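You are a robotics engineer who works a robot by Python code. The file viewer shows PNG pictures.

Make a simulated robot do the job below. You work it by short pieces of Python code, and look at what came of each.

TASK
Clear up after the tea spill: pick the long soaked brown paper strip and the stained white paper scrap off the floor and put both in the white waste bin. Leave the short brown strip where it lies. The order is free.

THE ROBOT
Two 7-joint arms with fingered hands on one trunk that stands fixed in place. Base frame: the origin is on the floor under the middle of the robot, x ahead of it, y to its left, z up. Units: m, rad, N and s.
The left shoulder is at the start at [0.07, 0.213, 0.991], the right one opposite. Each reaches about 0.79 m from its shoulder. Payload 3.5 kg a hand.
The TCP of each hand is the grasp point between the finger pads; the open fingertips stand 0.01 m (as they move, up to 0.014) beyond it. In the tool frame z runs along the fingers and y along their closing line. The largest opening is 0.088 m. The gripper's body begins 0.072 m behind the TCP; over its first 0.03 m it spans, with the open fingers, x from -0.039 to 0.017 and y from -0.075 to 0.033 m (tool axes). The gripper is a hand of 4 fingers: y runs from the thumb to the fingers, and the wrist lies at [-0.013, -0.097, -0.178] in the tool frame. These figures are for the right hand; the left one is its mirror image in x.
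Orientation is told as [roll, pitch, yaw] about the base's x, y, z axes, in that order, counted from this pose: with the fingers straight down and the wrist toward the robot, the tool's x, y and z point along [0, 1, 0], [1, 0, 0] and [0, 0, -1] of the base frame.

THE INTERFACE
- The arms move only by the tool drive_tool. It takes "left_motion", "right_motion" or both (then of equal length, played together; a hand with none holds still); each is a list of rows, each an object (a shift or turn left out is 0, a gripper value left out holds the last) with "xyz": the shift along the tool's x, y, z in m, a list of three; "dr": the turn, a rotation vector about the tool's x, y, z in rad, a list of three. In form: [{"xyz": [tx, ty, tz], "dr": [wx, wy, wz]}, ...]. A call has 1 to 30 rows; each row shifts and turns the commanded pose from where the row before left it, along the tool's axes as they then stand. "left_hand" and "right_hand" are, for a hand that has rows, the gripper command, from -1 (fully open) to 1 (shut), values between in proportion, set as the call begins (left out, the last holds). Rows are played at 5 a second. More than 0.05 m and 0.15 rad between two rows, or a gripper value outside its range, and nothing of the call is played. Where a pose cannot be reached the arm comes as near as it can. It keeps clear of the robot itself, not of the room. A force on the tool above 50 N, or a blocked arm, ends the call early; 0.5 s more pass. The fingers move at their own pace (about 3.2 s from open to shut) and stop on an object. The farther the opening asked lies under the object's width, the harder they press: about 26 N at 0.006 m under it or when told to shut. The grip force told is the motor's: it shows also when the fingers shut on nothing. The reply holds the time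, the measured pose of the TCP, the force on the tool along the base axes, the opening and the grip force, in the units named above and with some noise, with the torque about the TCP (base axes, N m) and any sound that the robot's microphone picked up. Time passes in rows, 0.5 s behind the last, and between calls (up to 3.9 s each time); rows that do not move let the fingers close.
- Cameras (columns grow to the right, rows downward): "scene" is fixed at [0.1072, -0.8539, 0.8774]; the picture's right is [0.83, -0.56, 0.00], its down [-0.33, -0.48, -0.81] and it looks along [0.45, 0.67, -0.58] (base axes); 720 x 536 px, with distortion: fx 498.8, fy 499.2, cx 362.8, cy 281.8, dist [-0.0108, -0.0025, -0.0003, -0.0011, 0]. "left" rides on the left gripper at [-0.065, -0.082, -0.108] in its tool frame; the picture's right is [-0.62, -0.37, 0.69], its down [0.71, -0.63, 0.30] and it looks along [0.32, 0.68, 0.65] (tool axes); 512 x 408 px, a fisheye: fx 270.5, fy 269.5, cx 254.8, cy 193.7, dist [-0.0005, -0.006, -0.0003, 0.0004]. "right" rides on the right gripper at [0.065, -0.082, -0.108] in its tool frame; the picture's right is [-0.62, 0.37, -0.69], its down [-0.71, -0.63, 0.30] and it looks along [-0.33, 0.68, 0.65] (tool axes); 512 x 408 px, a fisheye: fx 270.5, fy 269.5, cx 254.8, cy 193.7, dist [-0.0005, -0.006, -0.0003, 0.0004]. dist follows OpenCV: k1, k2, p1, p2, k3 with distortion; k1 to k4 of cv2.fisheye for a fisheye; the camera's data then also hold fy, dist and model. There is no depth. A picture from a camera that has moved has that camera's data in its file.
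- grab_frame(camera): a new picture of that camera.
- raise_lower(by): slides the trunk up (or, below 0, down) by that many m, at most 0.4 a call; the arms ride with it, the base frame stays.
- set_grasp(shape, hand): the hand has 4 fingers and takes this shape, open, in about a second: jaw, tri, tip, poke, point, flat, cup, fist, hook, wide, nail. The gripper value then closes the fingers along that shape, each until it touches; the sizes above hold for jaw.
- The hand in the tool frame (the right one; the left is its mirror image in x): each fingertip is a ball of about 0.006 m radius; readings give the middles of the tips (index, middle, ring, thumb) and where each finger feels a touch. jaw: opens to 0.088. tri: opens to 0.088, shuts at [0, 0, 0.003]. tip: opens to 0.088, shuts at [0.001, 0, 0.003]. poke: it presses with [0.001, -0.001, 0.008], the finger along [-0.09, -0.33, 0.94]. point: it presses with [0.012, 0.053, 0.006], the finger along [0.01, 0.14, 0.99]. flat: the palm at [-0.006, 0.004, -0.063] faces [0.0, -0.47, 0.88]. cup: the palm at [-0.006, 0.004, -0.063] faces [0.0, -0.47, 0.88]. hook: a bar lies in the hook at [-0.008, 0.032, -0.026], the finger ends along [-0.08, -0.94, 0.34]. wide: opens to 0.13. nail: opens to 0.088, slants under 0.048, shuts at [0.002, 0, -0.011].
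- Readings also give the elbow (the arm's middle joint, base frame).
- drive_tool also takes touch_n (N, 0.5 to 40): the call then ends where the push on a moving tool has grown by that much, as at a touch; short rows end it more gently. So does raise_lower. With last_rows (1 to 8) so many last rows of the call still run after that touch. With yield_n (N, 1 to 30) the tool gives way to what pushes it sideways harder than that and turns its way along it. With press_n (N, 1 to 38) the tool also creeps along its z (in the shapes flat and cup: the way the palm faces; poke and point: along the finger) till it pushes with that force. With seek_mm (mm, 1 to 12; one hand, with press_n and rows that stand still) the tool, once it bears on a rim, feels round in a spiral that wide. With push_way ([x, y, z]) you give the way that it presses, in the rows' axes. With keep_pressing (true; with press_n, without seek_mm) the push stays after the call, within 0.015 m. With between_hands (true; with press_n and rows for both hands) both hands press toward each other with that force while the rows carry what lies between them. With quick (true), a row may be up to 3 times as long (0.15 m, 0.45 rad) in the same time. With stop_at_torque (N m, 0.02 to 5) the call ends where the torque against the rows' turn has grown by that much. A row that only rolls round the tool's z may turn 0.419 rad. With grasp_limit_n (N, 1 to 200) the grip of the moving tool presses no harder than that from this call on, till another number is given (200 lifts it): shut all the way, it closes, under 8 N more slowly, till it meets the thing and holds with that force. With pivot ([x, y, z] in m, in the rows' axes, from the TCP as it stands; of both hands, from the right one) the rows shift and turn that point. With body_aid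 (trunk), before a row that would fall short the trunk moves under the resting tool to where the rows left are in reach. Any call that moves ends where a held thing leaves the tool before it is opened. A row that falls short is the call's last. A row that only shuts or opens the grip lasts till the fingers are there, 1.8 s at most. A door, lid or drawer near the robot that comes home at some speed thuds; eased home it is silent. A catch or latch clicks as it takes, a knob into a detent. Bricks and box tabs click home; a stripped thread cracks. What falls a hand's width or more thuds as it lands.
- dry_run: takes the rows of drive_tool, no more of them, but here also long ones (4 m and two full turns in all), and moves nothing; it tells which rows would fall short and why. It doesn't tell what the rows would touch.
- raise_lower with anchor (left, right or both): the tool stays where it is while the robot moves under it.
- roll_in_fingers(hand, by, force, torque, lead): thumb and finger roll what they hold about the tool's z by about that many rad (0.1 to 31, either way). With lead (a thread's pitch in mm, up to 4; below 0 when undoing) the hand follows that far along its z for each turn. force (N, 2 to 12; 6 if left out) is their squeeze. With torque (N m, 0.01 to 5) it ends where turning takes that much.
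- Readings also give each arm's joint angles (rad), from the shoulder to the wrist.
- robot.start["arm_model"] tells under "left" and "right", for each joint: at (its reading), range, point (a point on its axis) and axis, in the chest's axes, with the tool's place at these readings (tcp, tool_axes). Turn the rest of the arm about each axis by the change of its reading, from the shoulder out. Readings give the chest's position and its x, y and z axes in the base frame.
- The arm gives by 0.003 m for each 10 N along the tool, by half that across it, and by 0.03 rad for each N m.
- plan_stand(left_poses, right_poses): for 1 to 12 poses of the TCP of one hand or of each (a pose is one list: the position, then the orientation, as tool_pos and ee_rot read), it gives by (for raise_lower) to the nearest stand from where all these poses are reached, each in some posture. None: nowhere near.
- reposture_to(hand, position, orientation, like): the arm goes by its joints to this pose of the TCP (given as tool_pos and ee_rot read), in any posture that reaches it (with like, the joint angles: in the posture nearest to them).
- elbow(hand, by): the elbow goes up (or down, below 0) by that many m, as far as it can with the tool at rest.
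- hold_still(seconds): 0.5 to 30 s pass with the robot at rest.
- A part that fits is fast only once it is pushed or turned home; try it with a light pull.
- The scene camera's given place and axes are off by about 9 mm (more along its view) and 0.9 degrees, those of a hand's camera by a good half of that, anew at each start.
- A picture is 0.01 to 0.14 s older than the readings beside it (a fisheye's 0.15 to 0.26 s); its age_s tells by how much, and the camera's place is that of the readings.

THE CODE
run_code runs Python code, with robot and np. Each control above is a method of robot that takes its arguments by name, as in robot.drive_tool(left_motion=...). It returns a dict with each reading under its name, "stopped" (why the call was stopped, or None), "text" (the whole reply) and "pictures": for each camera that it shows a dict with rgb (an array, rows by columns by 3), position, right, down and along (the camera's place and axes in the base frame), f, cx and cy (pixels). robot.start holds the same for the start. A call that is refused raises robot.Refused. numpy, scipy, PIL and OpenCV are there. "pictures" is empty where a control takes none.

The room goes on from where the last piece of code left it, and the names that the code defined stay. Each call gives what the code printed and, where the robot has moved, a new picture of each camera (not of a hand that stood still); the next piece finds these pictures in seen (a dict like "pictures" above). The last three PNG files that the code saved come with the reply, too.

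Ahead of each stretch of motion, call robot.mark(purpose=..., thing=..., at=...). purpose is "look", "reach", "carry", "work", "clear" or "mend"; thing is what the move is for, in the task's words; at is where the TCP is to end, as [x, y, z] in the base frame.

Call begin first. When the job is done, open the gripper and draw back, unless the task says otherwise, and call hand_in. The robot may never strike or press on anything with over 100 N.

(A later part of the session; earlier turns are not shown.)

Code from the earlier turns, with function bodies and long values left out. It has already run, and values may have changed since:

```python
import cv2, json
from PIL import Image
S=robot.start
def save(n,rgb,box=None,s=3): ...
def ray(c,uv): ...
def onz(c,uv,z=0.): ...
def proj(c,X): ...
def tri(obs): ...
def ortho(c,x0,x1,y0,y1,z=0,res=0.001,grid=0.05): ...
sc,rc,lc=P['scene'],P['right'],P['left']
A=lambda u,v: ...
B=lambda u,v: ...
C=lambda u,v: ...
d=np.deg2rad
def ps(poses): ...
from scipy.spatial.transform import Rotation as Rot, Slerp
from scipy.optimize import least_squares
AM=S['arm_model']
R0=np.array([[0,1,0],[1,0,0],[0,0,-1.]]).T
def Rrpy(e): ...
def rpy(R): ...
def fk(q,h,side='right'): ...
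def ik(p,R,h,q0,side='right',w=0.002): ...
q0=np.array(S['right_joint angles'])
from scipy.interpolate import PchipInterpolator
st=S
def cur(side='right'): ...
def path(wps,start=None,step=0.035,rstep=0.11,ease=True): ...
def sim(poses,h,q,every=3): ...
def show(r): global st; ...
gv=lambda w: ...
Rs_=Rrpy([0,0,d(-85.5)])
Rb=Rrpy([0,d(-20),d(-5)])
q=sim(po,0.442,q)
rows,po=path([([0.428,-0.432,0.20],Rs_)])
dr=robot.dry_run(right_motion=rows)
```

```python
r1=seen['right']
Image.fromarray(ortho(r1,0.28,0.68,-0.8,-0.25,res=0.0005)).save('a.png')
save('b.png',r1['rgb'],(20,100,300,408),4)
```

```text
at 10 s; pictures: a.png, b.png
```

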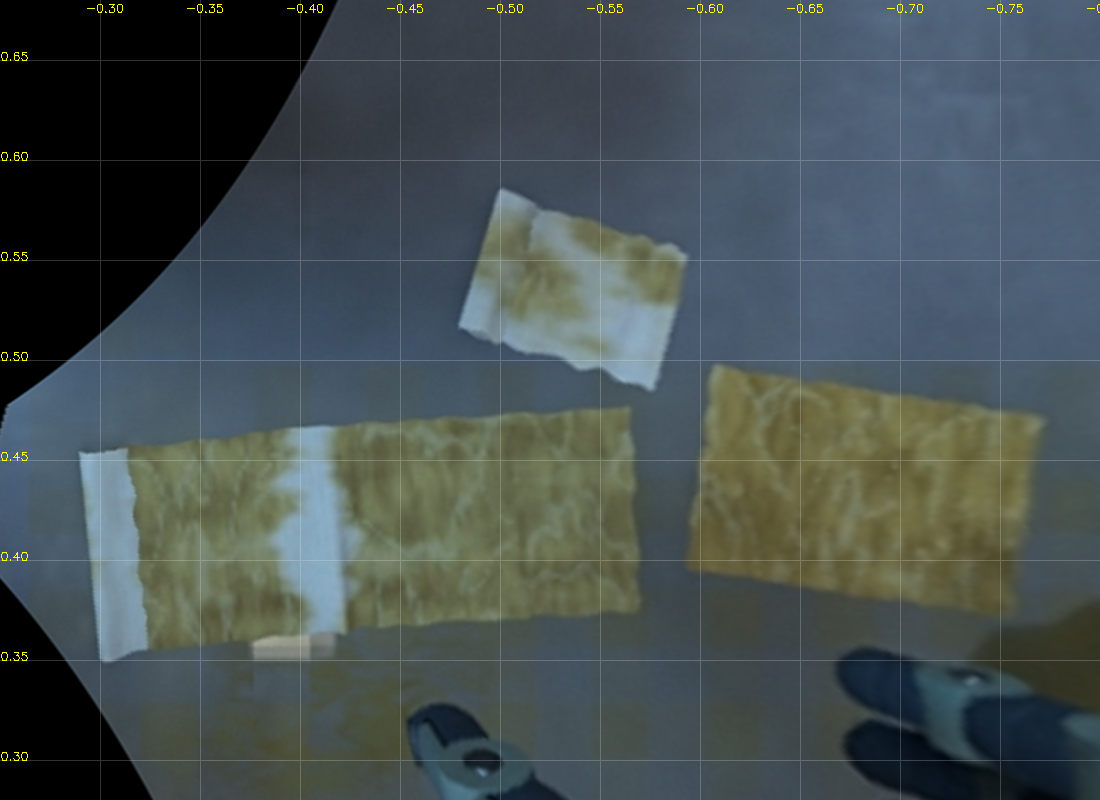

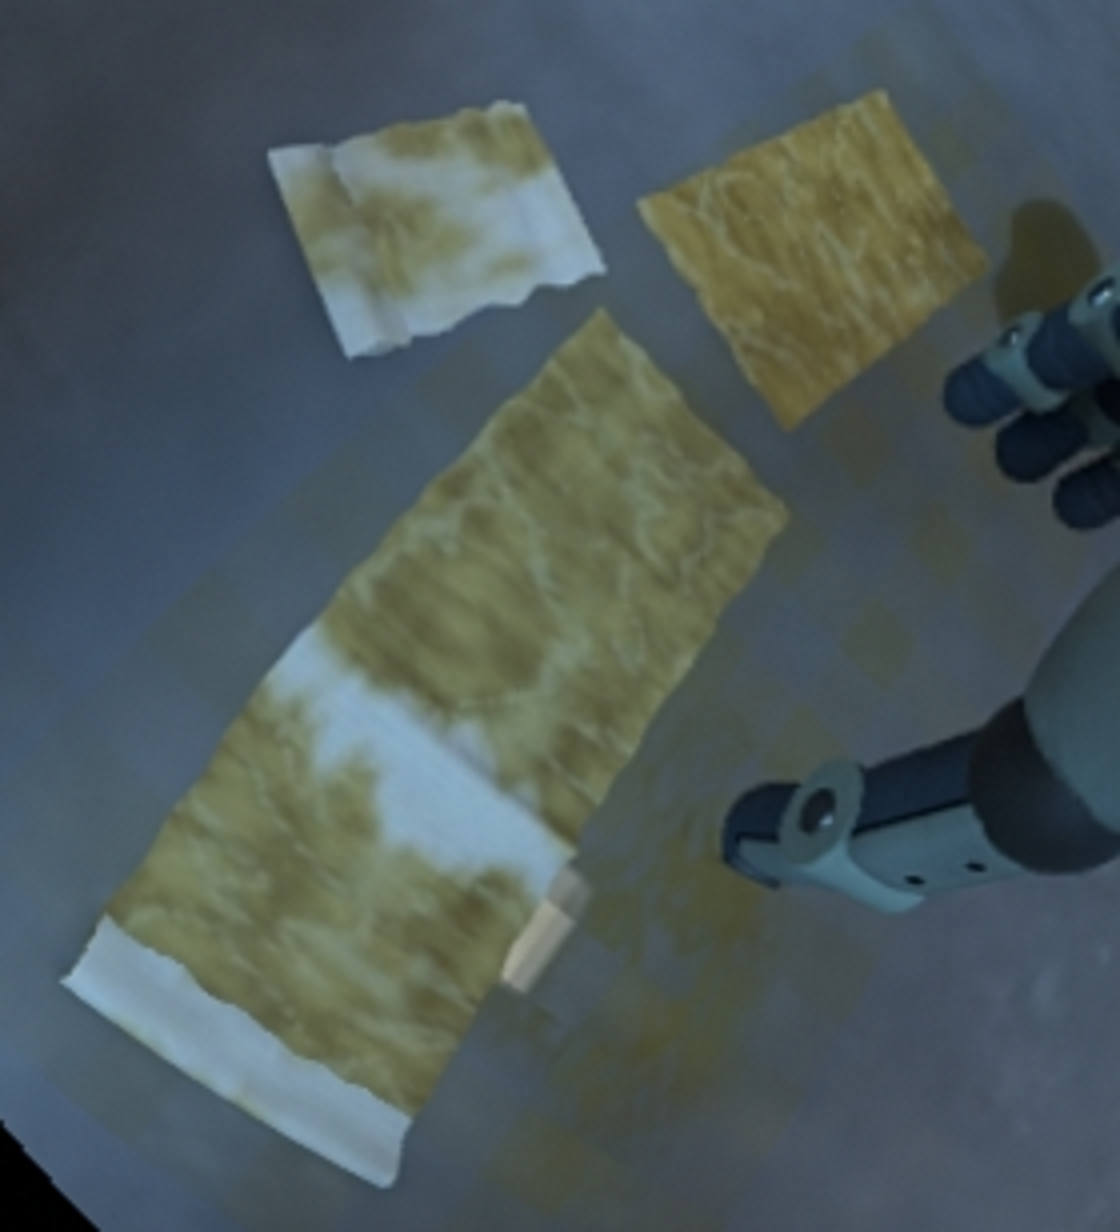

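```python
robot.mark(purpose='reach',thing='long soaked brown paper strip',at=[0.421,-0.422,0.008])
show(robot.raise_lower(by=-0.15))
rows,po=path([([0.421,-0.422,0.022],Rs_),([0.421,-0.422,0.002],Rs_)],step=0.004,ease=False)
print(len(rows))
show(robot.drive_tool(right_motion=rows,touch_n=3))
```

```text
time: 11.9
left_tool_pos: [0.4004, -0.067, 0.0688]
left_ft_force: [0.4, -0.1, 0.1]
right_tool_pos: [0.428, -0.4309, 0.0498]
right_ee_rot: [0.004, 0.002, -1.492]
right_ft_force: [0.9, -0.6, -0.5]
right_moment: [0.0, 0.0, -0.01]
right_width: 0.0694
right_finger_force: 0.1
right_shape: jaw
right_fingertips: [[0.0058, 0.0417, 0.0032], [-0.0098, 0.0409, 0.0027], [-0.0233, 0.0404, -0.0003], [0.0004, -0.0419, 0.0017]]
right_joint angles: [1.873, 0.084, -0.229, 1.77, 0.435, 0.044, 1.346]
right_elbow: [0.3576, -0.2463, 0.501]
trunk travel left (down, up): [-0.004, 0.836]
chest position: [0.0012, -0.0012, 0.4408]
chest axes: [[1.0, 0.0, -0.0033], [0.0, 1.0, 0.0013], [0.0033, -0.0013, 1.0]]
stopped None
13
time: 15.0
left_tool_pos: [0.4002, -0.067, 0.0683]
left_ft_force: [1.0, -0.3, 0.0]
right_tool_pos: [0.4199, -0.4216, 0.0108]
right_ee_rot: [-0.003, -0.005, -1.494]
right_ft_force: [-0.5, 0.8, 1.0]
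right_moment: [-0.05, 0.04, 0.02]
right_width: 0.0694
right_finger_force: 0.0
right_shape: jaw
right_fingertips: [[0.0058, 0.0417, 0.0032], [-0.0098, 0.0409, 0.0027], [-0.0233, 0.0404, -0.0003], [0.0004, -0.0419, 0.0017]]
right_joint angles: [1.742, 0.073, -0.192, 1.689, 0.466, 0.061, 1.4]
right_elbow: [0.3658, -0.2398, 0.4622]
right joints allow a turn about the tool's z of: [3.316, -2.967]
trunk travel left (down, up): [-0.005, 0.835]
chest position: [0.0011, -0.0011, 0.4407]
chest axes: [[1.0, 0.0, -0.0032], [0.0, 1.0, 0.0012], [0.0032, -0.0012, 1.0]]
stopped in row 13 (right hand): the force on the tool changed by as much as was asked; the commanded pose now lies on the row's line, as far along as the tool got
stopped stopped in row 13 (right hand): the force on the tool changed by as much as was asked; the commanded pose now lies on the row's line, as far along as the tool got
at 15 s; pictures: scene, right, left
```

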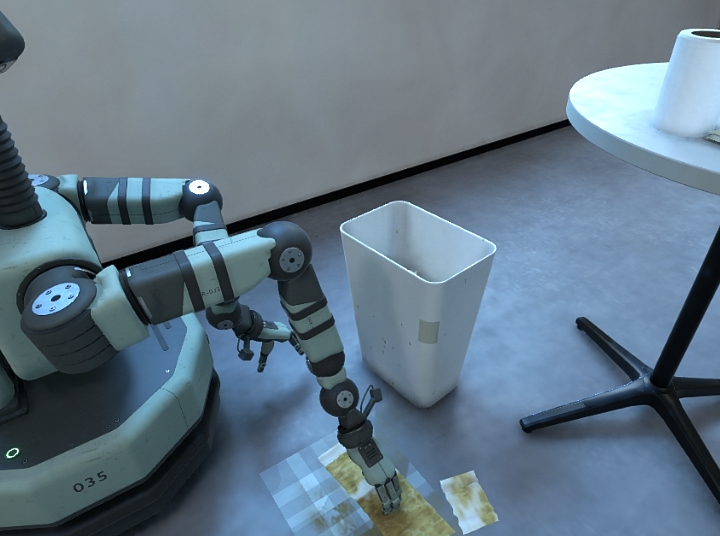

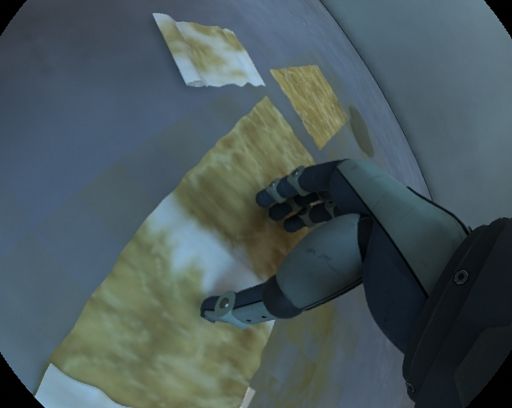

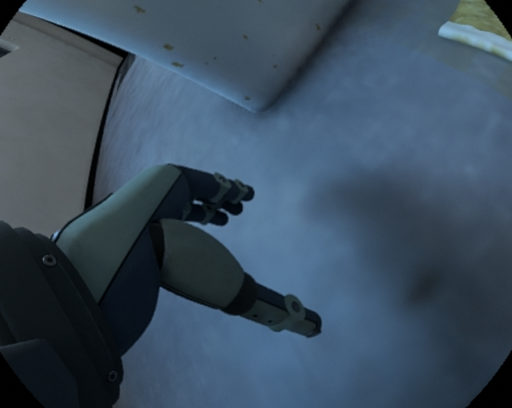

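```python
r2=seen['right']
Z=lambda n:[{'xyz':[0,0,0],'dr':[0,0,0]} for _ in range(n)]
show(robot.drive_tool(right_motion=Z(3),press_n=4))
show(robot.drive_tool(right_motion=Z(10),right_hand=1,press_n=4))
```

```text
time: 15.8
left_tool_pos: [0.4003, -0.067, 0.0685]
left_ft_force: [-0.3, 0.3, 0.4]
right_tool_pos: [0.4209, -0.4234, 0.0099]
right_ee_rot: [-0.003, -0.009, -1.492]
right_ft_force: [-0.4, 1.3, 3.2]
right_mean force: [-0.22, 0.53, 2.44]
right_moment: [-0.14, 0.03, -0.04]
right_width: 0.069
right_finger_force: 0.1
right_shape: jaw
right_fingertips: [[0.0058, 0.0417, 0.0032], [-0.0098, 0.0409, 0.0027], [-0.0233, 0.0404, -0.0003], [0.0004, -0.0419, 0.0017]]
right_joint angles: [1.737, 0.073, -0.19, 1.686, 0.469, 0.061, 1.401]
right_elbow: [0.3666, -0.2399, 0.4641]
right joints allow a turn about the tool's z of: [3.316, -2.793]
trunk travel left (down, up): [-0.005, 0.835]
chest position: [0.001, -0.001, 0.4408]
chest axes: [[1.0, 0.0, -0.003], [0.0, 1.0, 0.0009], [0.003, -0.0009, 1.0]]
stopped None
time: 21.4
left_tool_pos: [0.4003, -0.067, 0.0684]
left_ft_force: [-0.4, -0.3, -0.1]
right_tool_pos: [0.4201, -0.422, 0.0119]
right_ee_rot: [-0.005, -0.003, -1.493]
right_ft_force: [-1.0, 1.4, 3.8]
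right_mean force: [-0.6, 0.8, 4.01]
right_moment: [0.01, 0.06, 0.0]
right_width: 0.0001
right_finger_force: 26.5
right_shape: jaw
right_fingertips: [[0.0055, 0.0002, 0.0029], [-0.0101, 0.0004, 0.0044], [-0.0226, -0.0014, 0.0008], [0.0, -0.0053, 0.0033]]
right_joint angles: [1.745, 0.073, -0.19, 1.693, 0.466, 0.061, 1.398]
right_elbow: [0.3634, -0.241, 0.4636]
right joints allow a turn about the tool's z of: [3.316, -2.793]
trunk travel left (down, up): [-0.005, 0.835]
chest position: [0.001, -0.001, 0.4407]
chest axes: [[1.0, 0.0, -0.003], [0.0, 1.0, 0.0009], [0.003, -0.0009, 1.0]]
stopped None
at 21 s; pictures: scene, right
```

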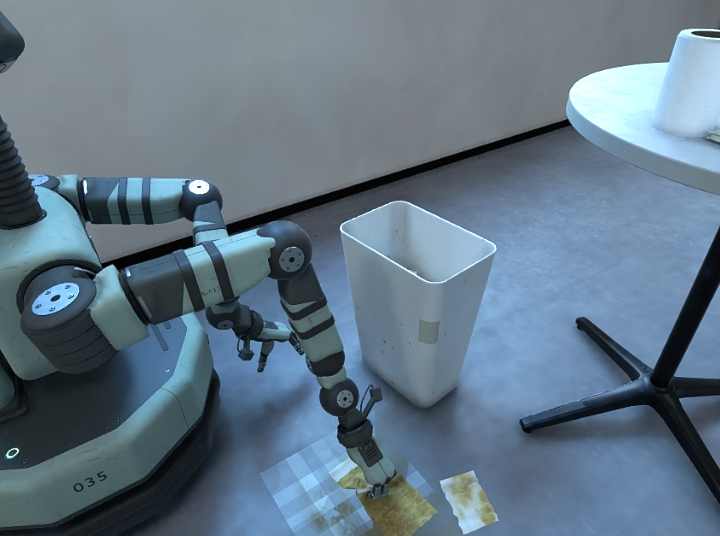

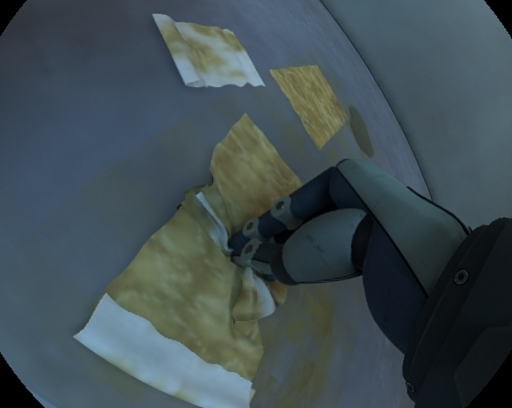

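```python
robot.mark(purpose='carry',thing='long soaked brown paper strip',at=[0.655,-0.215,0.43])
rows=[{'xyz':[0,0,-s]} for s in (.005,.008,.012,.016,.02,.022,.025,.025,.025,.02,.012)]
show(robot.drive_tool(right_motion=rows))
```

```text
time: 24.1
left_tool_pos: [0.4003, -0.067, 0.0683]
left_ft_force: [0.4, -0.2, 0.8]
right_tool_pos: [0.4192, -0.422, 0.1988]
right_ee_rot: [-0.003, -0.003, -1.493]
right_ft_force: [0.1, 0.4, -0.6]
right_moment: [0.0, 0.0, 0.0]
right_width: 0.0001
right_finger_force: 26.0
right_shape: jaw
right_fingertips: [[0.0055, 0.0002, 0.0029], [-0.0101, 0.0004, 0.0044], [-0.0226, -0.0014, 0.0008], [-0.0003, -0.004, 0.0024]]
right_joint angles: [2.358, 0.019, -0.267, 2.049, 0.454, -0.124, 1.203]
right_elbow: [0.298, -0.2251, 0.6319]
right joints allow a turn about the tool's z of: [2.967, -4.887]
trunk travel left (down, up): [-0.005, 0.835]
chest position: [0.0011, -0.0011, 0.4407]
chest axes: [[1.0, 0.0, -0.0032], [0.0, 1.0, 0.0012], [0.0032, -0.0012, 1.0]]
stopped None
at 24 s; pictures: scene, right
```

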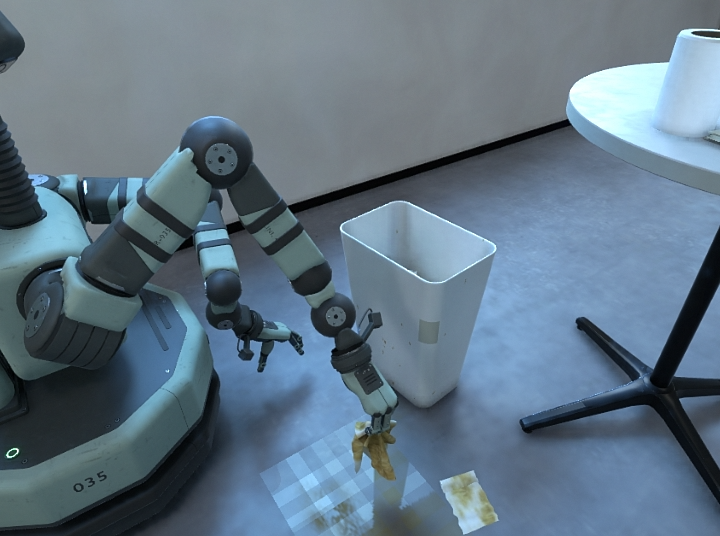

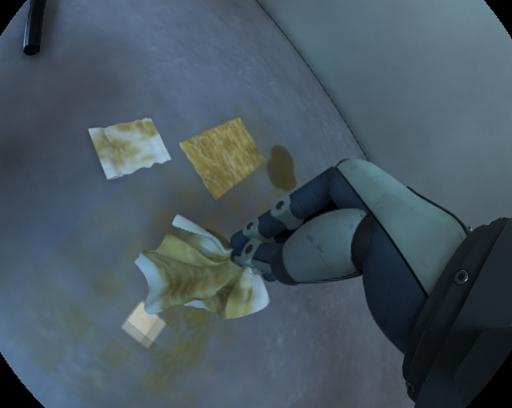

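```python
save('a.png',seen['scene']['rgb'],(320,380,440,500),6)
print(proj(sc,[[0.42,-0.422,z] for z in (0.2,0.15,0.1,0.07,0.05)]))
Rb=Rrpy([0,d(-20),d(-10)])
rows,po=path([([0.45,-0.42,0.42],Rrpy([0,d(-10),d(-58)])),([0.52,-0.365,0.545],Rrpy([0,d(-20),d(-36)])),([0.645,-0.22,0.535],Rb)],step=0.03)
print(len(rows))
sim(po,0.4407,np.array(st['right_joint angles']))
print(robot.dry_run(right_motion=rows)['text'])
```

```text
[[373.8754 425.5958]
 [373.4811 444.2595]
 [373.1113 461.6786]
 [372.9002 471.5828]
 [372.7637 477.9721]]
21
0 [ 0.419 -0.422  0.212] [ 2.39  0.01 -0.27  2.06  0.45 -0.12  1.17] 0.0 0.0 elb [ 0.29 -0.22  0.64] wr [ 0.38 -0.28  0.44]
3 [ 0.427 -0.422  0.304] [ 2.66 -0.07 -0.32  2.14  0.41 -0.15  0.91] 0.0 0.0 elb [ 0.23 -0.2   0.69] wr [ 0.36 -0.27  0.52]
6 [ 0.443 -0.421  0.389] [ 2.87 -0.12 -0.36  2.11  0.35 -0.22  0.64] 0.0 0.0 elb [ 0.17 -0.19  0.72] wr [ 0.34 -0.27  0.59]
9 [ 0.468 -0.41   0.475] [ 2.95 -0.28 -0.56  2.    0.03 -0.31  0.48] 0.0 0.0 elb [ 0.15 -0.14  0.72] wr [ 0.32 -0.27  0.65]
12 [ 0.514 -0.371  0.544] [ 2.95 -0.36 -0.63  1.83 -0.2  -0.35  0.44] 0.0 0.0 elb [ 0.15 -0.12  0.71] wr [ 0.33 -0.26  0.7 ]
15 [ 0.565 -0.319  0.544] [ 2.89 -0.33 -0.55  1.71 -0.27 -0.32  0.41] 0.0 0.0 elb [ 0.16 -0.13  0.71] wr [ 0.36 -0.24  0.7 ]
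18 [ 0.625 -0.245  0.539] [ 2.77 -0.3  -0.45  1.51 -0.33 -0.33  0.41] 0.0 0.0 elb [ 0.2  -0.14  0.7 ] wr [ 0.41 -0.21  0.69]
20 [ 0.645 -0.22   0.535] [ 2.72 -0.29 -0.42  1.43 -0.34 -0.34  0.42] 0.0 0.0 elb [ 0.21 -0.14  0.69] wr [ 0.42 -0.2   0.69]
every row is in reach
right fingertips at the last pose, as now bent (base frame): [[0.647, -0.213, 0.533], [0.645, -0.229, 0.532], [0.64, -0.241, 0.534], [0.643, -0.219, 0.531]]
at 26 s; pictures: scene, a.png
```

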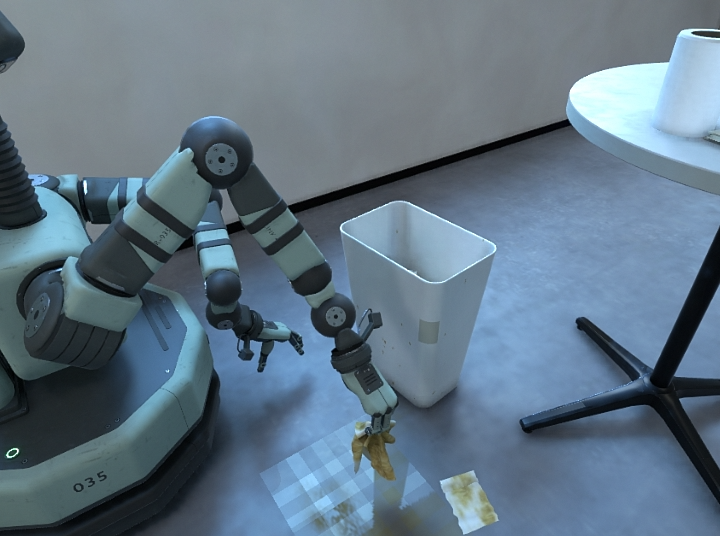

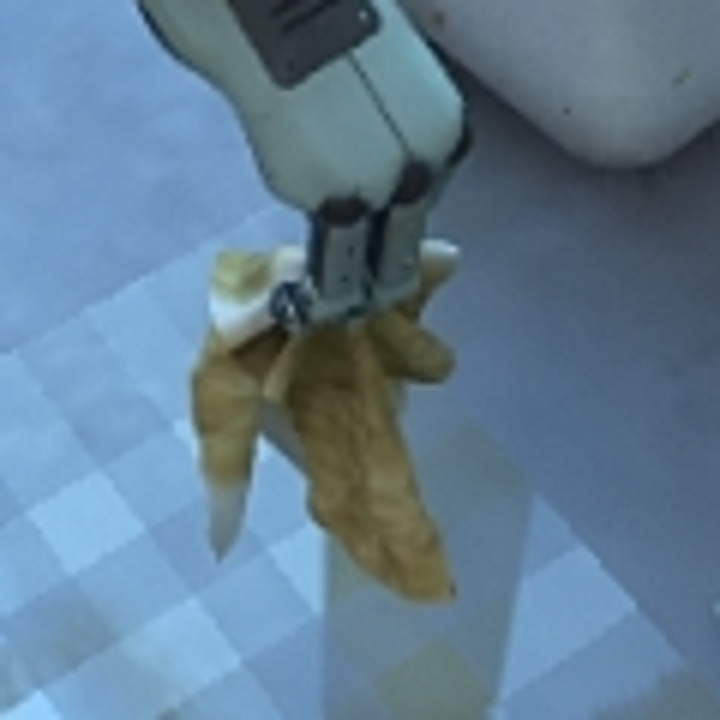

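```python
rows,po=path([([0.45,-0.42,0.42],Rrpy([0,d(-10),d(-58)])),([0.52,-0.365,0.552],Rrpy([0,d(-20),d(-36)])),([0.645,-0.22,0.54],Rb)],step=0.03)
show(robot.drive_tool(right_motion=rows))
```

```text
time: 31.7
left_tool_pos: [0.4003, -0.067, 0.0684]
left_ft_force: [-0.6, -0.2, 0.1]
right_tool_pos: [0.6461, -0.2178, 0.5407]
right_ee_rot: [-0.001, -0.355, -0.176]
right_ft_force: [-0.5, -0.1, 0.8]
right_moment: [0.01, 0.03, 0.01]
right_width: 0.0001
right_finger_force: 26.3
right_shape: jaw
right_fingertips: [[0.0051, -0.0021, 0.0021], [-0.0102, 0.0019, 0.0052], [-0.0226, -0.0014, 0.0008], [-0.0009, -0.0005, 0.0015]]
right_joint angles: [2.599, 0.346, 0.768, 1.318, 0.93, -0.133, -0.456]
right_elbow: [0.234, -0.2939, 0.6733]
right joints allow a turn about the tool's z of: [0.873, -1.571]
trunk travel left (down, up): [-0.005, 0.835]
chest position: [0.0017, -0.0002, 0.442]
chest axes: [[1.0, 0.0, -0.0032], [0.0, 1.0, 0.0011], [0.0032, -0.0011, 1.0]]
stopped None
at 32 s; pictures: scene, right
```

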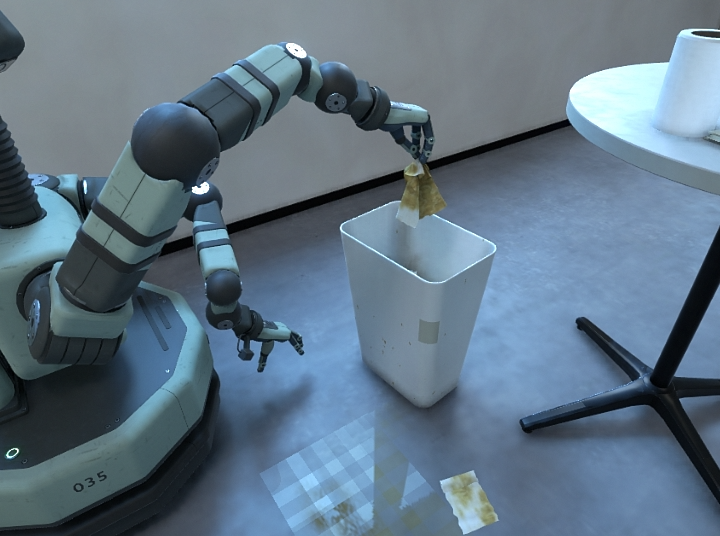

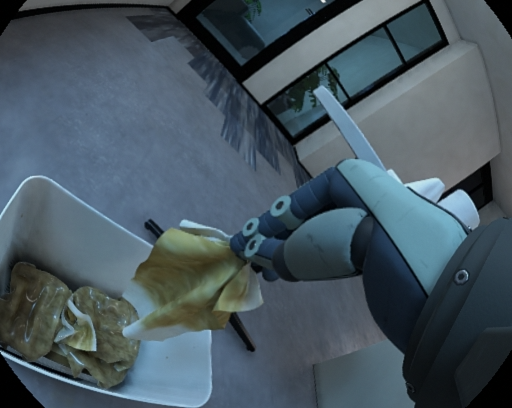

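```python
r3=seen['right']
Image.fromarray(np.hstack([ortho(r3,0.45,0.85,-0.45,0.05,z=0.37),ortho(sc,0.45,0.85,-0.45,0.05,z=0.37)])).save('a.png')
save('b.png',r3['rgb'],(0,170,270,408),4)
print(proj(sc,[st['right_tool_pos']]))
```

```text
[[415.5712 161.1124]]
at 32 s; pictures: a.png, b.png
```

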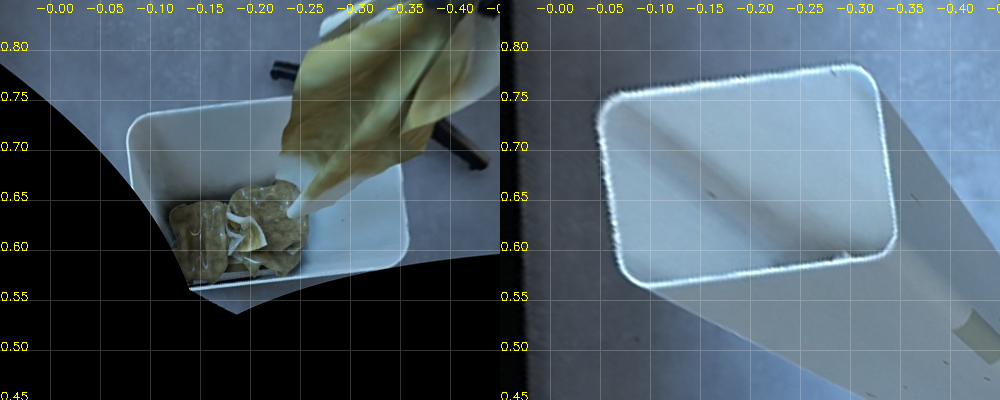

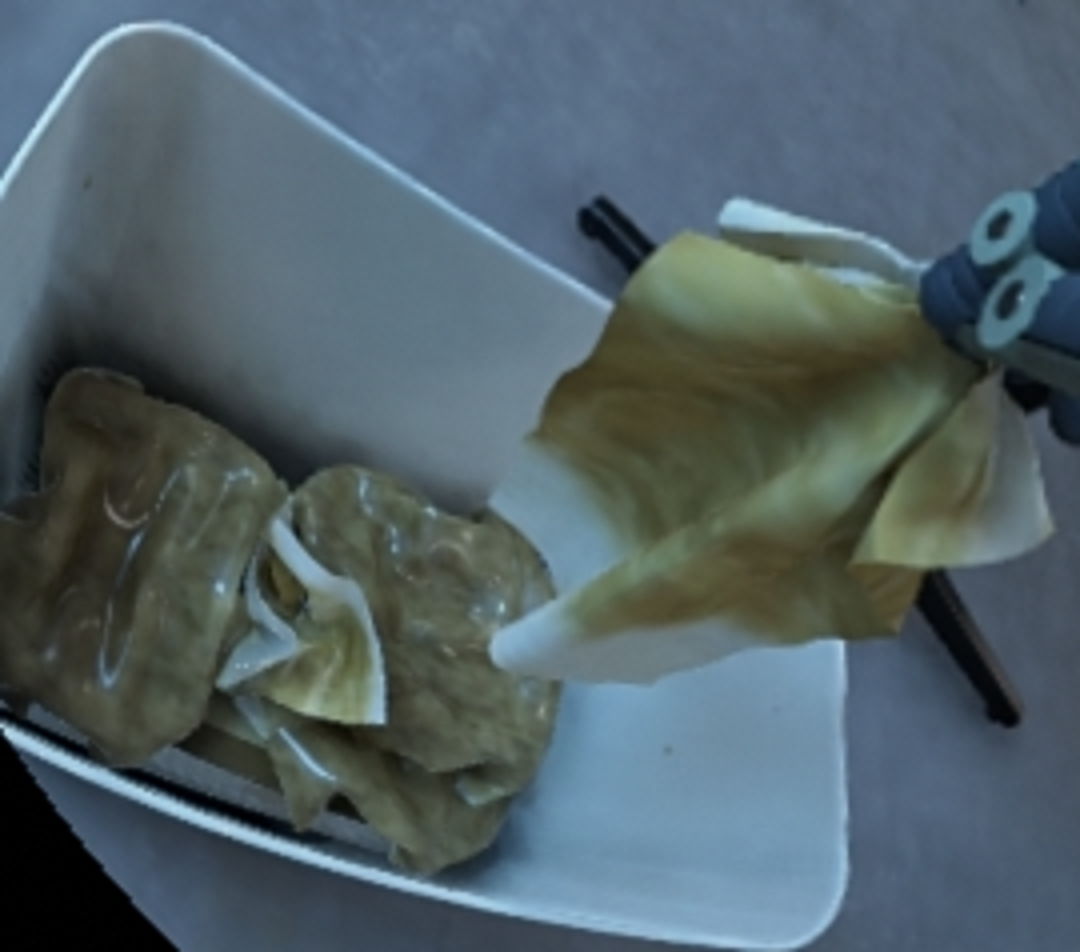

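```python
Rd=Rrpy([0,d(-12),d(-10)])
robot.mark(purpose='carry',thing='long soaked brown paper strip',at=[0.66,-0.215,0.37])
rows,po=path([([0.66,-0.215,0.37],Rd)],step=0.025)
show(robot.drive_tool(right_motion=rows))
if st['stopped'] is None:
    robot.mark(purpose='clear',thing='long soaked brown paper strip',at=[0.66,-0.215,0.37])
    show(robot.drive_tool(right_motion=Z(2),right_hand=gv(0.058)))
```

```text
time: 34.2
left_tool_pos: [0.4003, -0.067, 0.0684]
left_ft_force: [-0.5, -0.7, 0.6]
right_tool_pos: [0.6578, -0.2174, 0.3692]
right_ee_rot: [0.004, -0.209, -0.178]
right_ft_force: [0.4, 0.7, 0.0]
right_moment: [-0.01, -0.02, 0.02]
right_width: 0.0001
right_finger_force: 25.8
right_shape: jaw
right_fingertips: [[0.0051, -0.0021, 0.0021], [-0.0102, 0.0019, 0.0052], [-0.0226, -0.0014, 0.0008], [-0.0009, -0.0005, 0.0015]]
right_joint angles: [2.34, 0.405, 0.726, 1.471, 0.808, 0.056, -0.349]
right_elbow: [0.2825, -0.3098, 0.6206]
right joints allow a turn about the tool's z of: [1.047, -1.745]
trunk travel left (down, up): [-0.005, 0.835]
chest position: [0.0011, -0.0013, 0.4416]
chest axes: [[1.0, 0.0, -0.0034], [0.0, 1.0, 0.0012], [0.0034, -0.0012, 1.0]]
stopped None
time: 35.4
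left_tool_pos: [0.4003, -0.067, 0.0683]
left_ft_force: [-0.2, 0.2, 0.1]
right_tool_pos: [0.6579, -0.2174, 0.3697]
right_ee_rot: [0.004, -0.209, -0.178]
right_ft_force: [0.7, -0.2, -1.4]
right_mean force: [0.04, -0.05, 0.21]
right_moment: [0.01, -0.01, 0.01]
right_width: 0.0577
right_finger_force: 0.1
right_shape: jaw
right_fingertips: [[0.0046, 0.0351, 0.0031], [-0.0093, 0.0348, 0.003], [-0.023, 0.0352, -0.0006], [0.0, -0.0357, 0.0032]]
right_joint angles: [2.342, 0.405, 0.726, 1.471, 0.808, 0.056, -0.349]
right_elbow: [0.2838, -0.3122, 0.6203]
right joints allow a turn about the tool's z of: [1.047, -1.745]
trunk travel left (down, up): [-0.005, 0.835]
chest position: [0.0011, -0.0013, 0.4416]
chest axes: [[1.0, 0.0, -0.0034], [0.0, 1.0, 0.0012], [0.0034, -0.0012, 1.0]]
stopped None
at 35 s; pictures: scene, right
```

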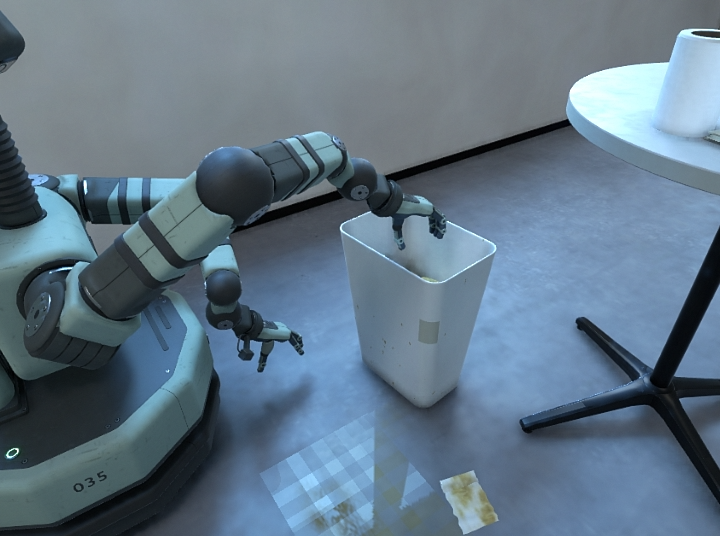

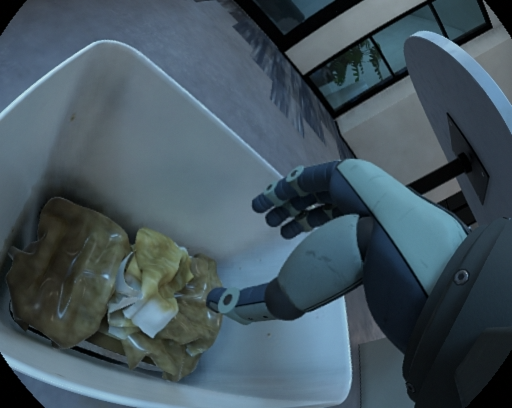

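```python
def bin_d(X):
    a=d(6); v=np.array(X[:2])-np.array([0.66,-0.217]); u=np.array([np.cos(a)*v[0]+np.sin(a)*v[1],-np.sin(a)*v[0]+np.cos(a)*v[1]])
    best=9
    for z in np.linspace(0,.372,20):
        hx=0.07+0.025*z/.372; hy=0.105+0.035*z/.372
        e=np.abs(u)-[hx,hy]; s=np.linalg.norm(np.maximum(e,0))+min(e.max(),0)
        best=min(best,np.hypot(s,X[2]-z))
    return best
def clear(po,q):
    for i,(p,R) in enumerate(po):
        q,e,er=ik(p,R,0.441,q); pts=fk(q,0.441)[2]
        T={'cam':[0.065,-0.082,-0.108],'th':[0,-.04,0],'thb':[0.02,-.06,-.07],'ix':[.01,.04,0],'wr':[-.013,-.097,-.178]}
        print(i,p.round(3),q.round(2),round(e,4),{k:round(float(bin_d(p+R@np.array(v))),3) for k,v in T.items()},'fa',round(min(bin_d(pts[3]*t+pts[4]*(1-t)) for t in np.linspace(0,1,6)),3))
Rc=Rrpy([0,0,d(-80)])
rows,po=path([([0.635,-0.27,0.435],Rrpy([0,d(-12),d(-17)])),([0.55,-0.46,0.42],Rrpy([0,d(-8),d(-42)])),([0.53,-0.535,0.25],Rrpy([0,d(-3),d(-62)])),([0.539,-0.535,0.045],Rc)],step=0.036)
print(len(rows)); clear(po,np.array(st['right_joint angles']))
print(robot.dry_run(right_motion=rows+[{'xyz':[0,0,0.04]}])['text'])
Image.fromarray(np.hstack([ortho(r1,0.45,0.63,-0.63,-0.45,z=0.002,res=0.0004),ortho(r2,0.45,0.63,-0.63,-0.45,z=0.002,res=0.0004)])).save('a.png')
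```

```text
22
0 [ 0.655 -0.225  0.384] [ 2.36  0.41  0.72  1.46  0.83  0.03 -0.35] 0.0 {'cam': 0.101, 'th': 0.052, 'thb': 0.072, 'ix': 0.064, 'wr': 0.17} fa 0.233
1 [ 0.646 -0.244  0.417] [ 2.43  0.43  0.72  1.44  0.89 -0.03 -0.36] 0.0 {'cam': 0.133, 'th': 0.055, 'thb': 0.102, 'ix': 0.089, 'wr': 0.205} fa 0.265
2 [ 0.637 -0.266  0.435] [ 2.48  0.45  0.7   1.45  0.93 -0.05 -0.36] 0.0 {'cam': 0.151, 'th': 0.062, 'thb': 0.119, 'ix': 0.109, 'wr': 0.225} fa 0.284
3 [ 0.625 -0.293  0.435] [ 2.51  0.49  0.68  1.48  0.97 -0.04 -0.34] 0.0 {'cam': 0.153, 'th': 0.057, 'thb': 0.119, 'ix': 0.093, 'wr': 0.229} fa 0.29
4 [ 0.61  -0.325  0.434] [ 2.55  0.55  0.65  1.51  1.01 -0.03 -0.33] 0.0 {'cam': 0.154, 'th': 0.054, 'thb': 0.121, 'ix': 0.074, 'wr': 0.234} fa 0.296
5 [ 0.593 -0.36   0.432] [ 2.59  0.61  0.61  1.54  1.05 -0.02 -0.33] 0.0 {'cam': 0.155, 'th': 0.056, 'thb': 0.123, 'ix': 0.067, 'wr': 0.239} fa 0.302
6 [ 0.577 -0.395  0.429] [ 2.63  0.67  0.57  1.55  1.08 -0.01 -0.34] 0.0 {'cam': 0.156, 'th': 0.063, 'thb': 0.126, 'ix': 0.078, 'wr': 0.244} fa 0.307
7 [ 0.562 -0.427  0.426] [ 2.66  0.72  0.53  1.54  1.11  0.   -0.35] 0.0 {'cam': 0.157, 'th': 0.078, 'thb': 0.129, 'ix': 0.099, 'wr': 0.248} fa 0.31
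8 [ 0.552 -0.453  0.421] [ 2.67  0.74  0.49  1.52  1.14  0.   -0.34] 0.0 {'cam': 0.155, 'th': 0.095, 'thb': 0.132, 'ix': 0.119, 'wr': 0.248} fa 0.31
9 [ 0.546 -0.473  0.413] [ 2.66  0.75  0.47  1.49  1.15  0.01 -0.33] 0.0 {'cam': 0.148, 'th': 0.107, 'thb': 0.131, 'ix': 0.135, 'wr': 0.244} fa 0.304
10 [ 0.541 -0.492  0.39 ] [ 2.62  0.78  0.45  1.48  1.15  0.04 -0.29] 0.0 {'cam': 0.129, 'th': 0.117, 'thb': 0.124, 'ix': 0.15, 'wr': 0.229} fa 0.287
11 [ 0.536 -0.509  0.357] [ 2.57  0.82  0.43  1.48  1.13  0.08 -0.25] 0.0 {'cam': 0.103, 'th': 0.132, 'thb': 0.116, 'ix': 0.169, 'wr': 0.207} fa 0.261
12 [ 0.533 -0.523  0.319] [ 2.49  0.84  0.41  1.47  1.09  0.12 -0.19] 0.0 {'cam': 0.08, 'th': 0.148, 'thb': 0.115, 'ix': 0.189, 'wr': 0.184} fa 0.232
13 [ 0.531 -0.532  0.28 ] [ 2.39  0.85  0.41  1.44  1.06  0.15 -0.12] 0.0 {'cam': 0.07, 'th': 0.159, 'thb': 0.123, 'ix': 0.205, 'wr': 0.162} fa 0.202
14 [ 0.53  -0.535  0.245] [ 2.28  0.84  0.42  1.41  1.04  0.16 -0.04] 0.0 {'cam': 0.072, 'th': 0.164, 'thb': 0.127, 'ix': 0.213, 'wr': 0.145} fa 0.174
15 [ 0.53  -0.535  0.212] [2.18 0.82 0.44 1.37 1.01 0.17 0.04] 0.0 {'cam': 0.075, 'th': 0.166, 'thb': 0.128, 'ix': 0.218, 'wr': 0.133} fa 0.149
16 [ 0.531 -0.535  0.179] [2.06 0.8  0.45 1.32 0.99 0.17 0.11] 0.0 {'cam': 0.078, 'th': 0.168, 'thb': 0.131, 'ix': 0.223, 'wr': 0.128} fa 0.128
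17 [ 0.532 -0.535  0.146] [1.94 0.76 0.48 1.24 0.96 0.16 0.17] 0.0 {'cam': 0.082, 'th': 0.17, 'thb': 0.133, 'ix': 0.228, 'wr': 0.126} fa 0.112
18 [ 0.533 -0.535  0.111] [1.81 0.72 0.5  1.14 0.93 0.13 0.23] 0.0 {'cam': 0.087, 'th': 0.172, 'thb': 0.135, 'ix': 0.233, 'wr': 0.124} fa 0.104
19 [ 0.536 -0.535  0.077] [1.68 0.66 0.53 1.   0.9  0.08 0.28] 0.0 {'cam': 0.093, 'th': 0.173, 'thb': 0.137, 'ix': 0.238, 'wr': 0.122} fa 0.099
20 [ 0.538 -0.535  0.056] [1.58 0.62 0.54 0.89 0.89 0.03 0.3 ] 0.0 {'cam': 0.096, 'th': 0.174, 'thb': 0.139, 'ix': 0.24, 'wr': 0.121} fa 0.095
21 [ 0.539 -0.535  0.045] [1.53 0.59 0.54 0.82 0.88 0.   0.31] 0.0 {'cam': 0.099, 'th': 0.174, 'thb': 0.139, 'ix': 0.242, 'wr': 0.12} fa 0.093
every row is in reach
right fingertips at the last pose, as now bent (base frame): [[0.551, -0.57, 0.005], [0.537, -0.572, 0.005], [0.523, -0.575, 0.008], [0.533, -0.501, 0.004]]
at 35 s; pictures: scene, a.png
```

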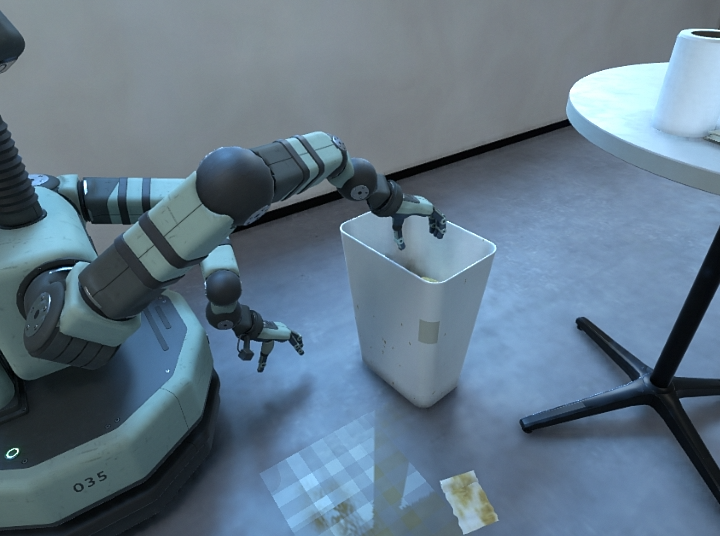

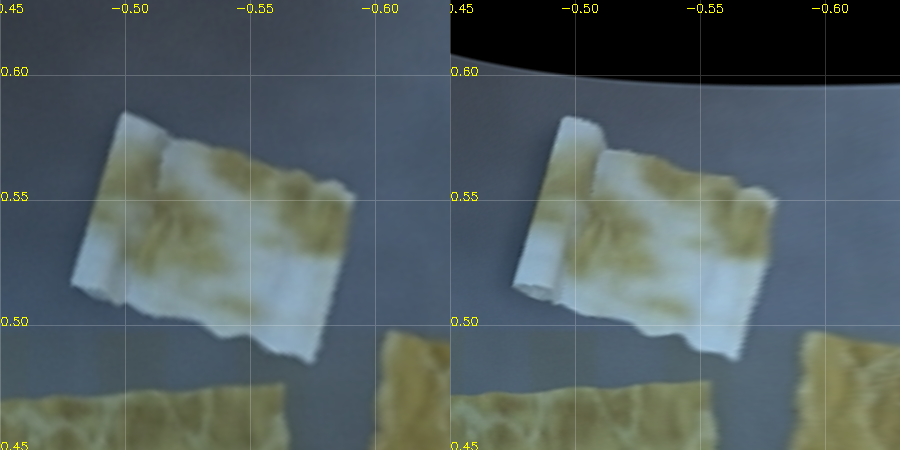

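```python
Rc=Rrpy([0,0,d(-83)])
robot.mark(purpose='reach',thing='stained white paper scrap',at=[0.537,-0.535,0.01])
rows,po=path([([0.635,-0.265,0.438],Rrpy([0,d(-12),d(-17)])),([0.54,-0.46,0.42],Rrpy([0,d(-8),d(-42)])),([0.512,-0.538,0.25],Rrpy([0,d(-3),d(-62)])),([0.537,-0.535,0.04],Rc)],step=0.036)
t=robot.dry_run(right_motion=rows+[{'xyz':[0,0,0.035]}])['text'];print(t)
if t.startswith('every'):
    show(robot.drive_tool(right_motion=rows))
```

```text
every row is in reach
right fingertips at the last pose, as now bent (base frame): [[0.547, -0.57, 0.004], [0.533, -0.572, 0.004], [0.519, -0.573, 0.007], [0.533, -0.5, 0.004]]
time: 40.3
left_tool_pos: [0.4003, -0.067, 0.0684]
left_ft_force: [0.3, -0.4, -0.1]
right_tool_pos: [0.538, -0.5352, 0.0423]
right_ee_rot: [-0.009, -0.002, -1.442]
right_ft_force: [0.4, 0.3, 0.4]
right_moment: [0.02, 0.02, -0.03]
right_width: 0.0581
right_finger_force: 0.0
right_shape: jaw
right_fingertips: [[0.0046, 0.0351, 0.0031], [-0.0093, 0.0348, 0.003], [-0.023, 0.0352, -0.0006], [0.0, -0.0357, 0.0032]]
right_joint angles: [1.532, 0.562, 0.511, 0.796, 0.899, -0.037, 0.36]
right_elbow: [0.3269, -0.3591, 0.4063]
right joints allow a turn about the tool's z of: [0.175, -1.92]
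trunk travel left (down, up): [-0.005, 0.835]
chest position: [0.0011, -0.0016, 0.4413]
chest axes: [[1.0, 0.0, -0.0035], [0.0, 1.0, 0.0019], [0.0035, -0.0019, 1.0]]
stopped None
at 40 s; pictures: scene, right
```

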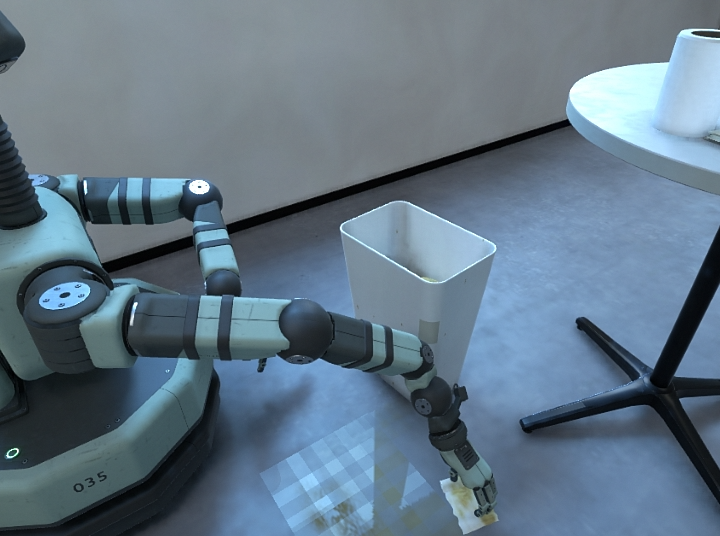

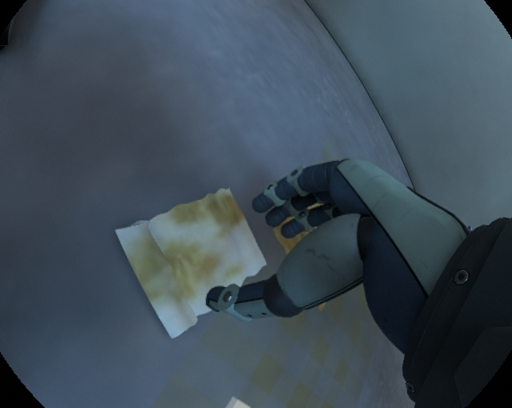

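```python
r4=seen['right']
im=ortho(r4,0.45,0.63,-0.63,-0.45,z=0.002,res=0.00025)
p,R=cur()
for t in st['right_fingertips']:
    X=p+R@np.array(t); print(X,proj(r4,X))
    cv2.circle(im,(int((-0.45-X[1])/.00025),int((0.63-X[0])/.00025)),24,(255,0,0),2)
Image.fromarray(im).save('a.png')
save('b.png',r4['rgb'],(100,160,340,350),4)
```

```text
[ 0.547  -0.5694  0.0392] [[260.1108 199.7562]]
[ 0.5332 -0.5709  0.0395] [[273.1361 215.0269]]
[ 0.5197 -0.5731  0.0432] [[289.5159 227.2474]]
[ 0.5334 -0.4998  0.039 ] [[213.9687 299.0176]]
at 40 s; pictures: a.png, b.png
```

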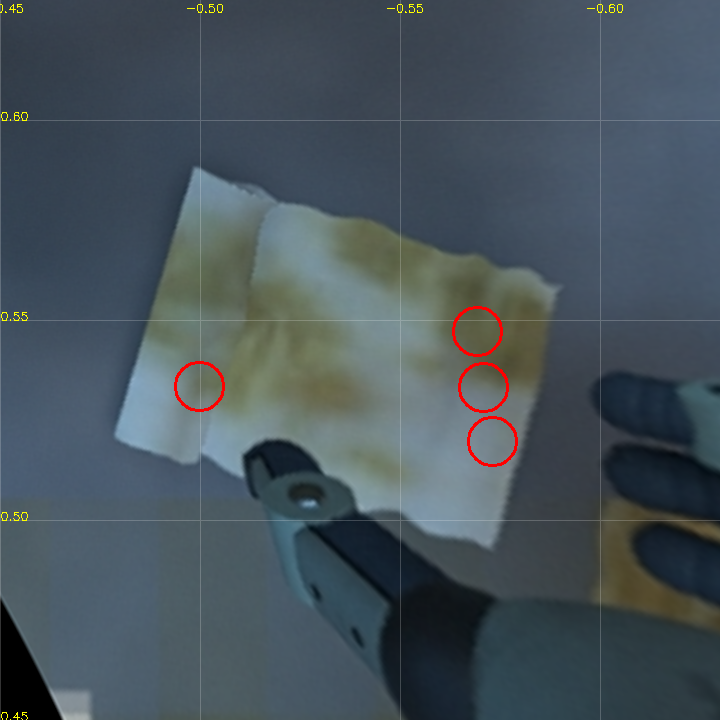

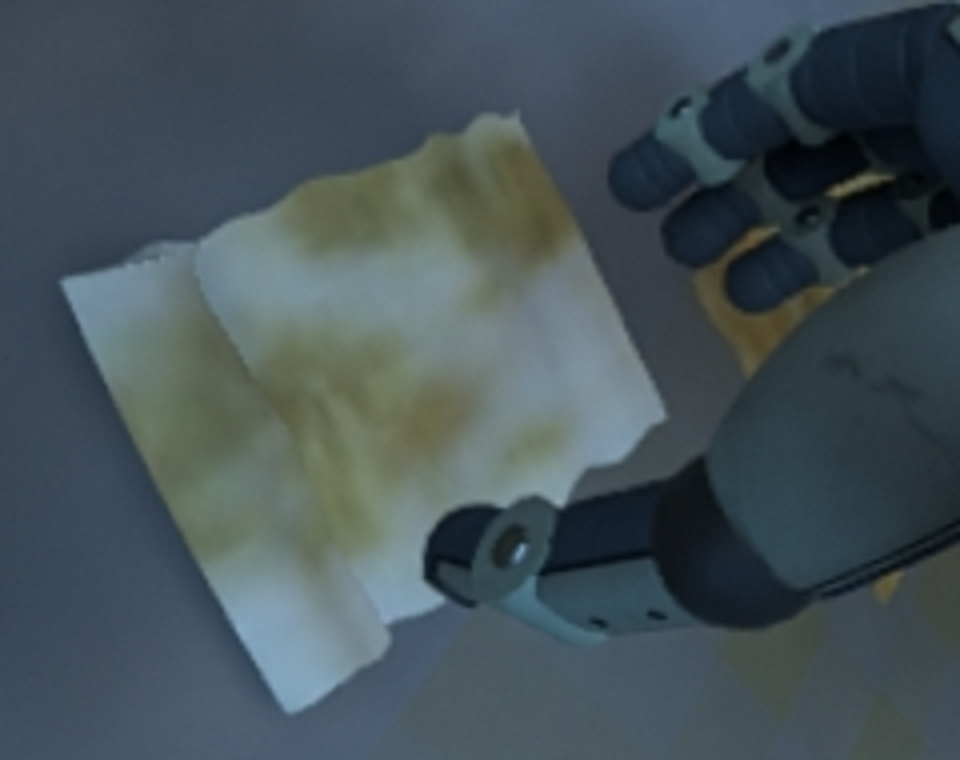

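```python
Rc=Rrpy([0,0,d(-86)])
robot.mark(purpose='reach',thing='stained white paper scrap',at=[0.541,-0.531,0.01])
rows,po=path([([0.541,-0.531,0.024],Rc),([0.541,-0.531,0.004],Rc)],step=0.004,ease=False)
t=robot.dry_run(right_motion=rows)['text'];print(t)
if t.startswith('every'):
    show(robot.drive_tool(right_motion=rows,touch_n=3))
    if st['right_tool_pos'][2]<0.016:
        show(robot.drive_tool(right_motion=Z(3),press_n=4))
        show(robot.drive_tool(right_motion=Z(6),right_hand=1,press_n=4))
```

```text
every row is in reach
right fingertips at the last pose, as now bent (base frame): [[0.548, -0.566, 0.001], [0.534, -0.567, 0.001], [0.52, -0.568, 0.004], [0.539, -0.495, 0.001]]
time: 42.9
left_tool_pos: [0.4003, -0.067, 0.0683]
left_ft_force: [-0.3, -0.2, 0.2]
right_tool_pos: [0.5426, -0.5318, 0.0106]
right_ee_rot: [0.0, 0.001, -1.505]
right_ft_force: [0.6, -0.4, 2.6]
right_moment: [0.03, 0.03, 0.02]
right_width: 0.0581
right_finger_force: 0.1
right_shape: jaw
right_fingertips: [[0.0046, 0.0351, 0.0031], [-0.0093, 0.0348, 0.003], [-0.023, 0.0352, -0.0006], [0.0, -0.0357, 0.0032]]
right_joint angles: [1.34, 0.445, 0.494, 0.494, 0.88, -0.192, 0.398]
right_elbow: [0.3272, -0.3262, 0.3596]
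right joints allow a turn about the tool's z of: [0.0, -1.745]
trunk travel left (down, up): [-0.004, 0.836]
chest position: [0.0011, -0.0015, 0.4413]
chest axes: [[1.0, 0.0, -0.0032], [0.0, 1.0, 0.0015], [0.0032, -0.0015, 1.0]]
stopped in row 10 (right hand): the force on the tool changed by as much as was asked; the commanded pose now lies on the row's line, as far along as the tool got
stopped stopped in row 10 (right hand): the force on the tool changed by as much as was asked; the commanded pose now lies on the row's line, as far along as the tool got
time: 43.8
left_tool_pos: [0.4003, -0.067, 0.0684]
left_ft_force: [-1.1, -0.5, -0.2]
right_tool_pos: [0.5429, -0.532, 0.0109]
right_ee_rot: [0.0, -0.004, -1.504]
right_ft_force: [0.2, -0.6, 1.0]
right_mean force: [0.08, -0.4, 2.72]
right_moment: [-0.07, -0.03, 0.01]
right_width: 0.0562
right_finger_force: 0.1
right_shape: jaw
right_fingertips: [[0.0046, 0.0351, 0.0031], [-0.0093, 0.0348, 0.003], [-0.023, 0.0352, -0.0006], [0.0002, -0.0354, 0.002]]
right_joint angles: [1.339, 0.442, 0.492, 0.489, 0.881, -0.19, 0.4]
right_elbow: [0.3277, -0.3287, 0.3553]
right joints allow a turn about the tool's z of: [0.0, -1.745]
trunk travel left (down, up): [-0.004, 0.836]
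chest position: [0.001, -0.0014, 0.4413]
chest axes: [[1.0, 0.0, -0.0031], [0.0, 1.0, 0.0014], [0.0031, -0.0014, 1.0]]
stopped None
time: 48.1
left_tool_pos: [0.4004, -0.067, 0.0684]
left_ft_force: [-0.6, -0.5, -0.8]
right_tool_pos: [0.5422, -0.5319, 0.0111]
right_ee_rot: [0.002, 0.001, -1.504]
right_ft_force: [0.6, 1.8, 4.5]
right_mean force: [0.18, 0.95, 3.76]
right_moment: [0.03, 0.01, 0.01]
right_width: 0.0
right_finger_force: 26.1
right_shape: jaw
right_fingertips: [[0.0046, 0.0, 0.0034], [-0.0086, -0.0022, 0.0042], [-0.023, -0.0017, 0.0013], [0.0003, -0.0091, 0.0035]]
right_joint angles: [1.346, 0.449, 0.497, 0.503, 0.88, -0.187, 0.398]
right_elbow: [0.3307, -0.3291, 0.3568]
right joints allow a turn about the tool's z of: [0.0, -1.745]
trunk travel left (down, up): [-0.004, 0.836]
chest position: [0.0009, -0.0014, 0.4413]
chest axes: [[1.0, 0.0, -0.003], [0.0, 1.0, 0.0013], [0.003, -0.0013, 1.0]]
stopped None
at 48 s; pictures: scene, right
```

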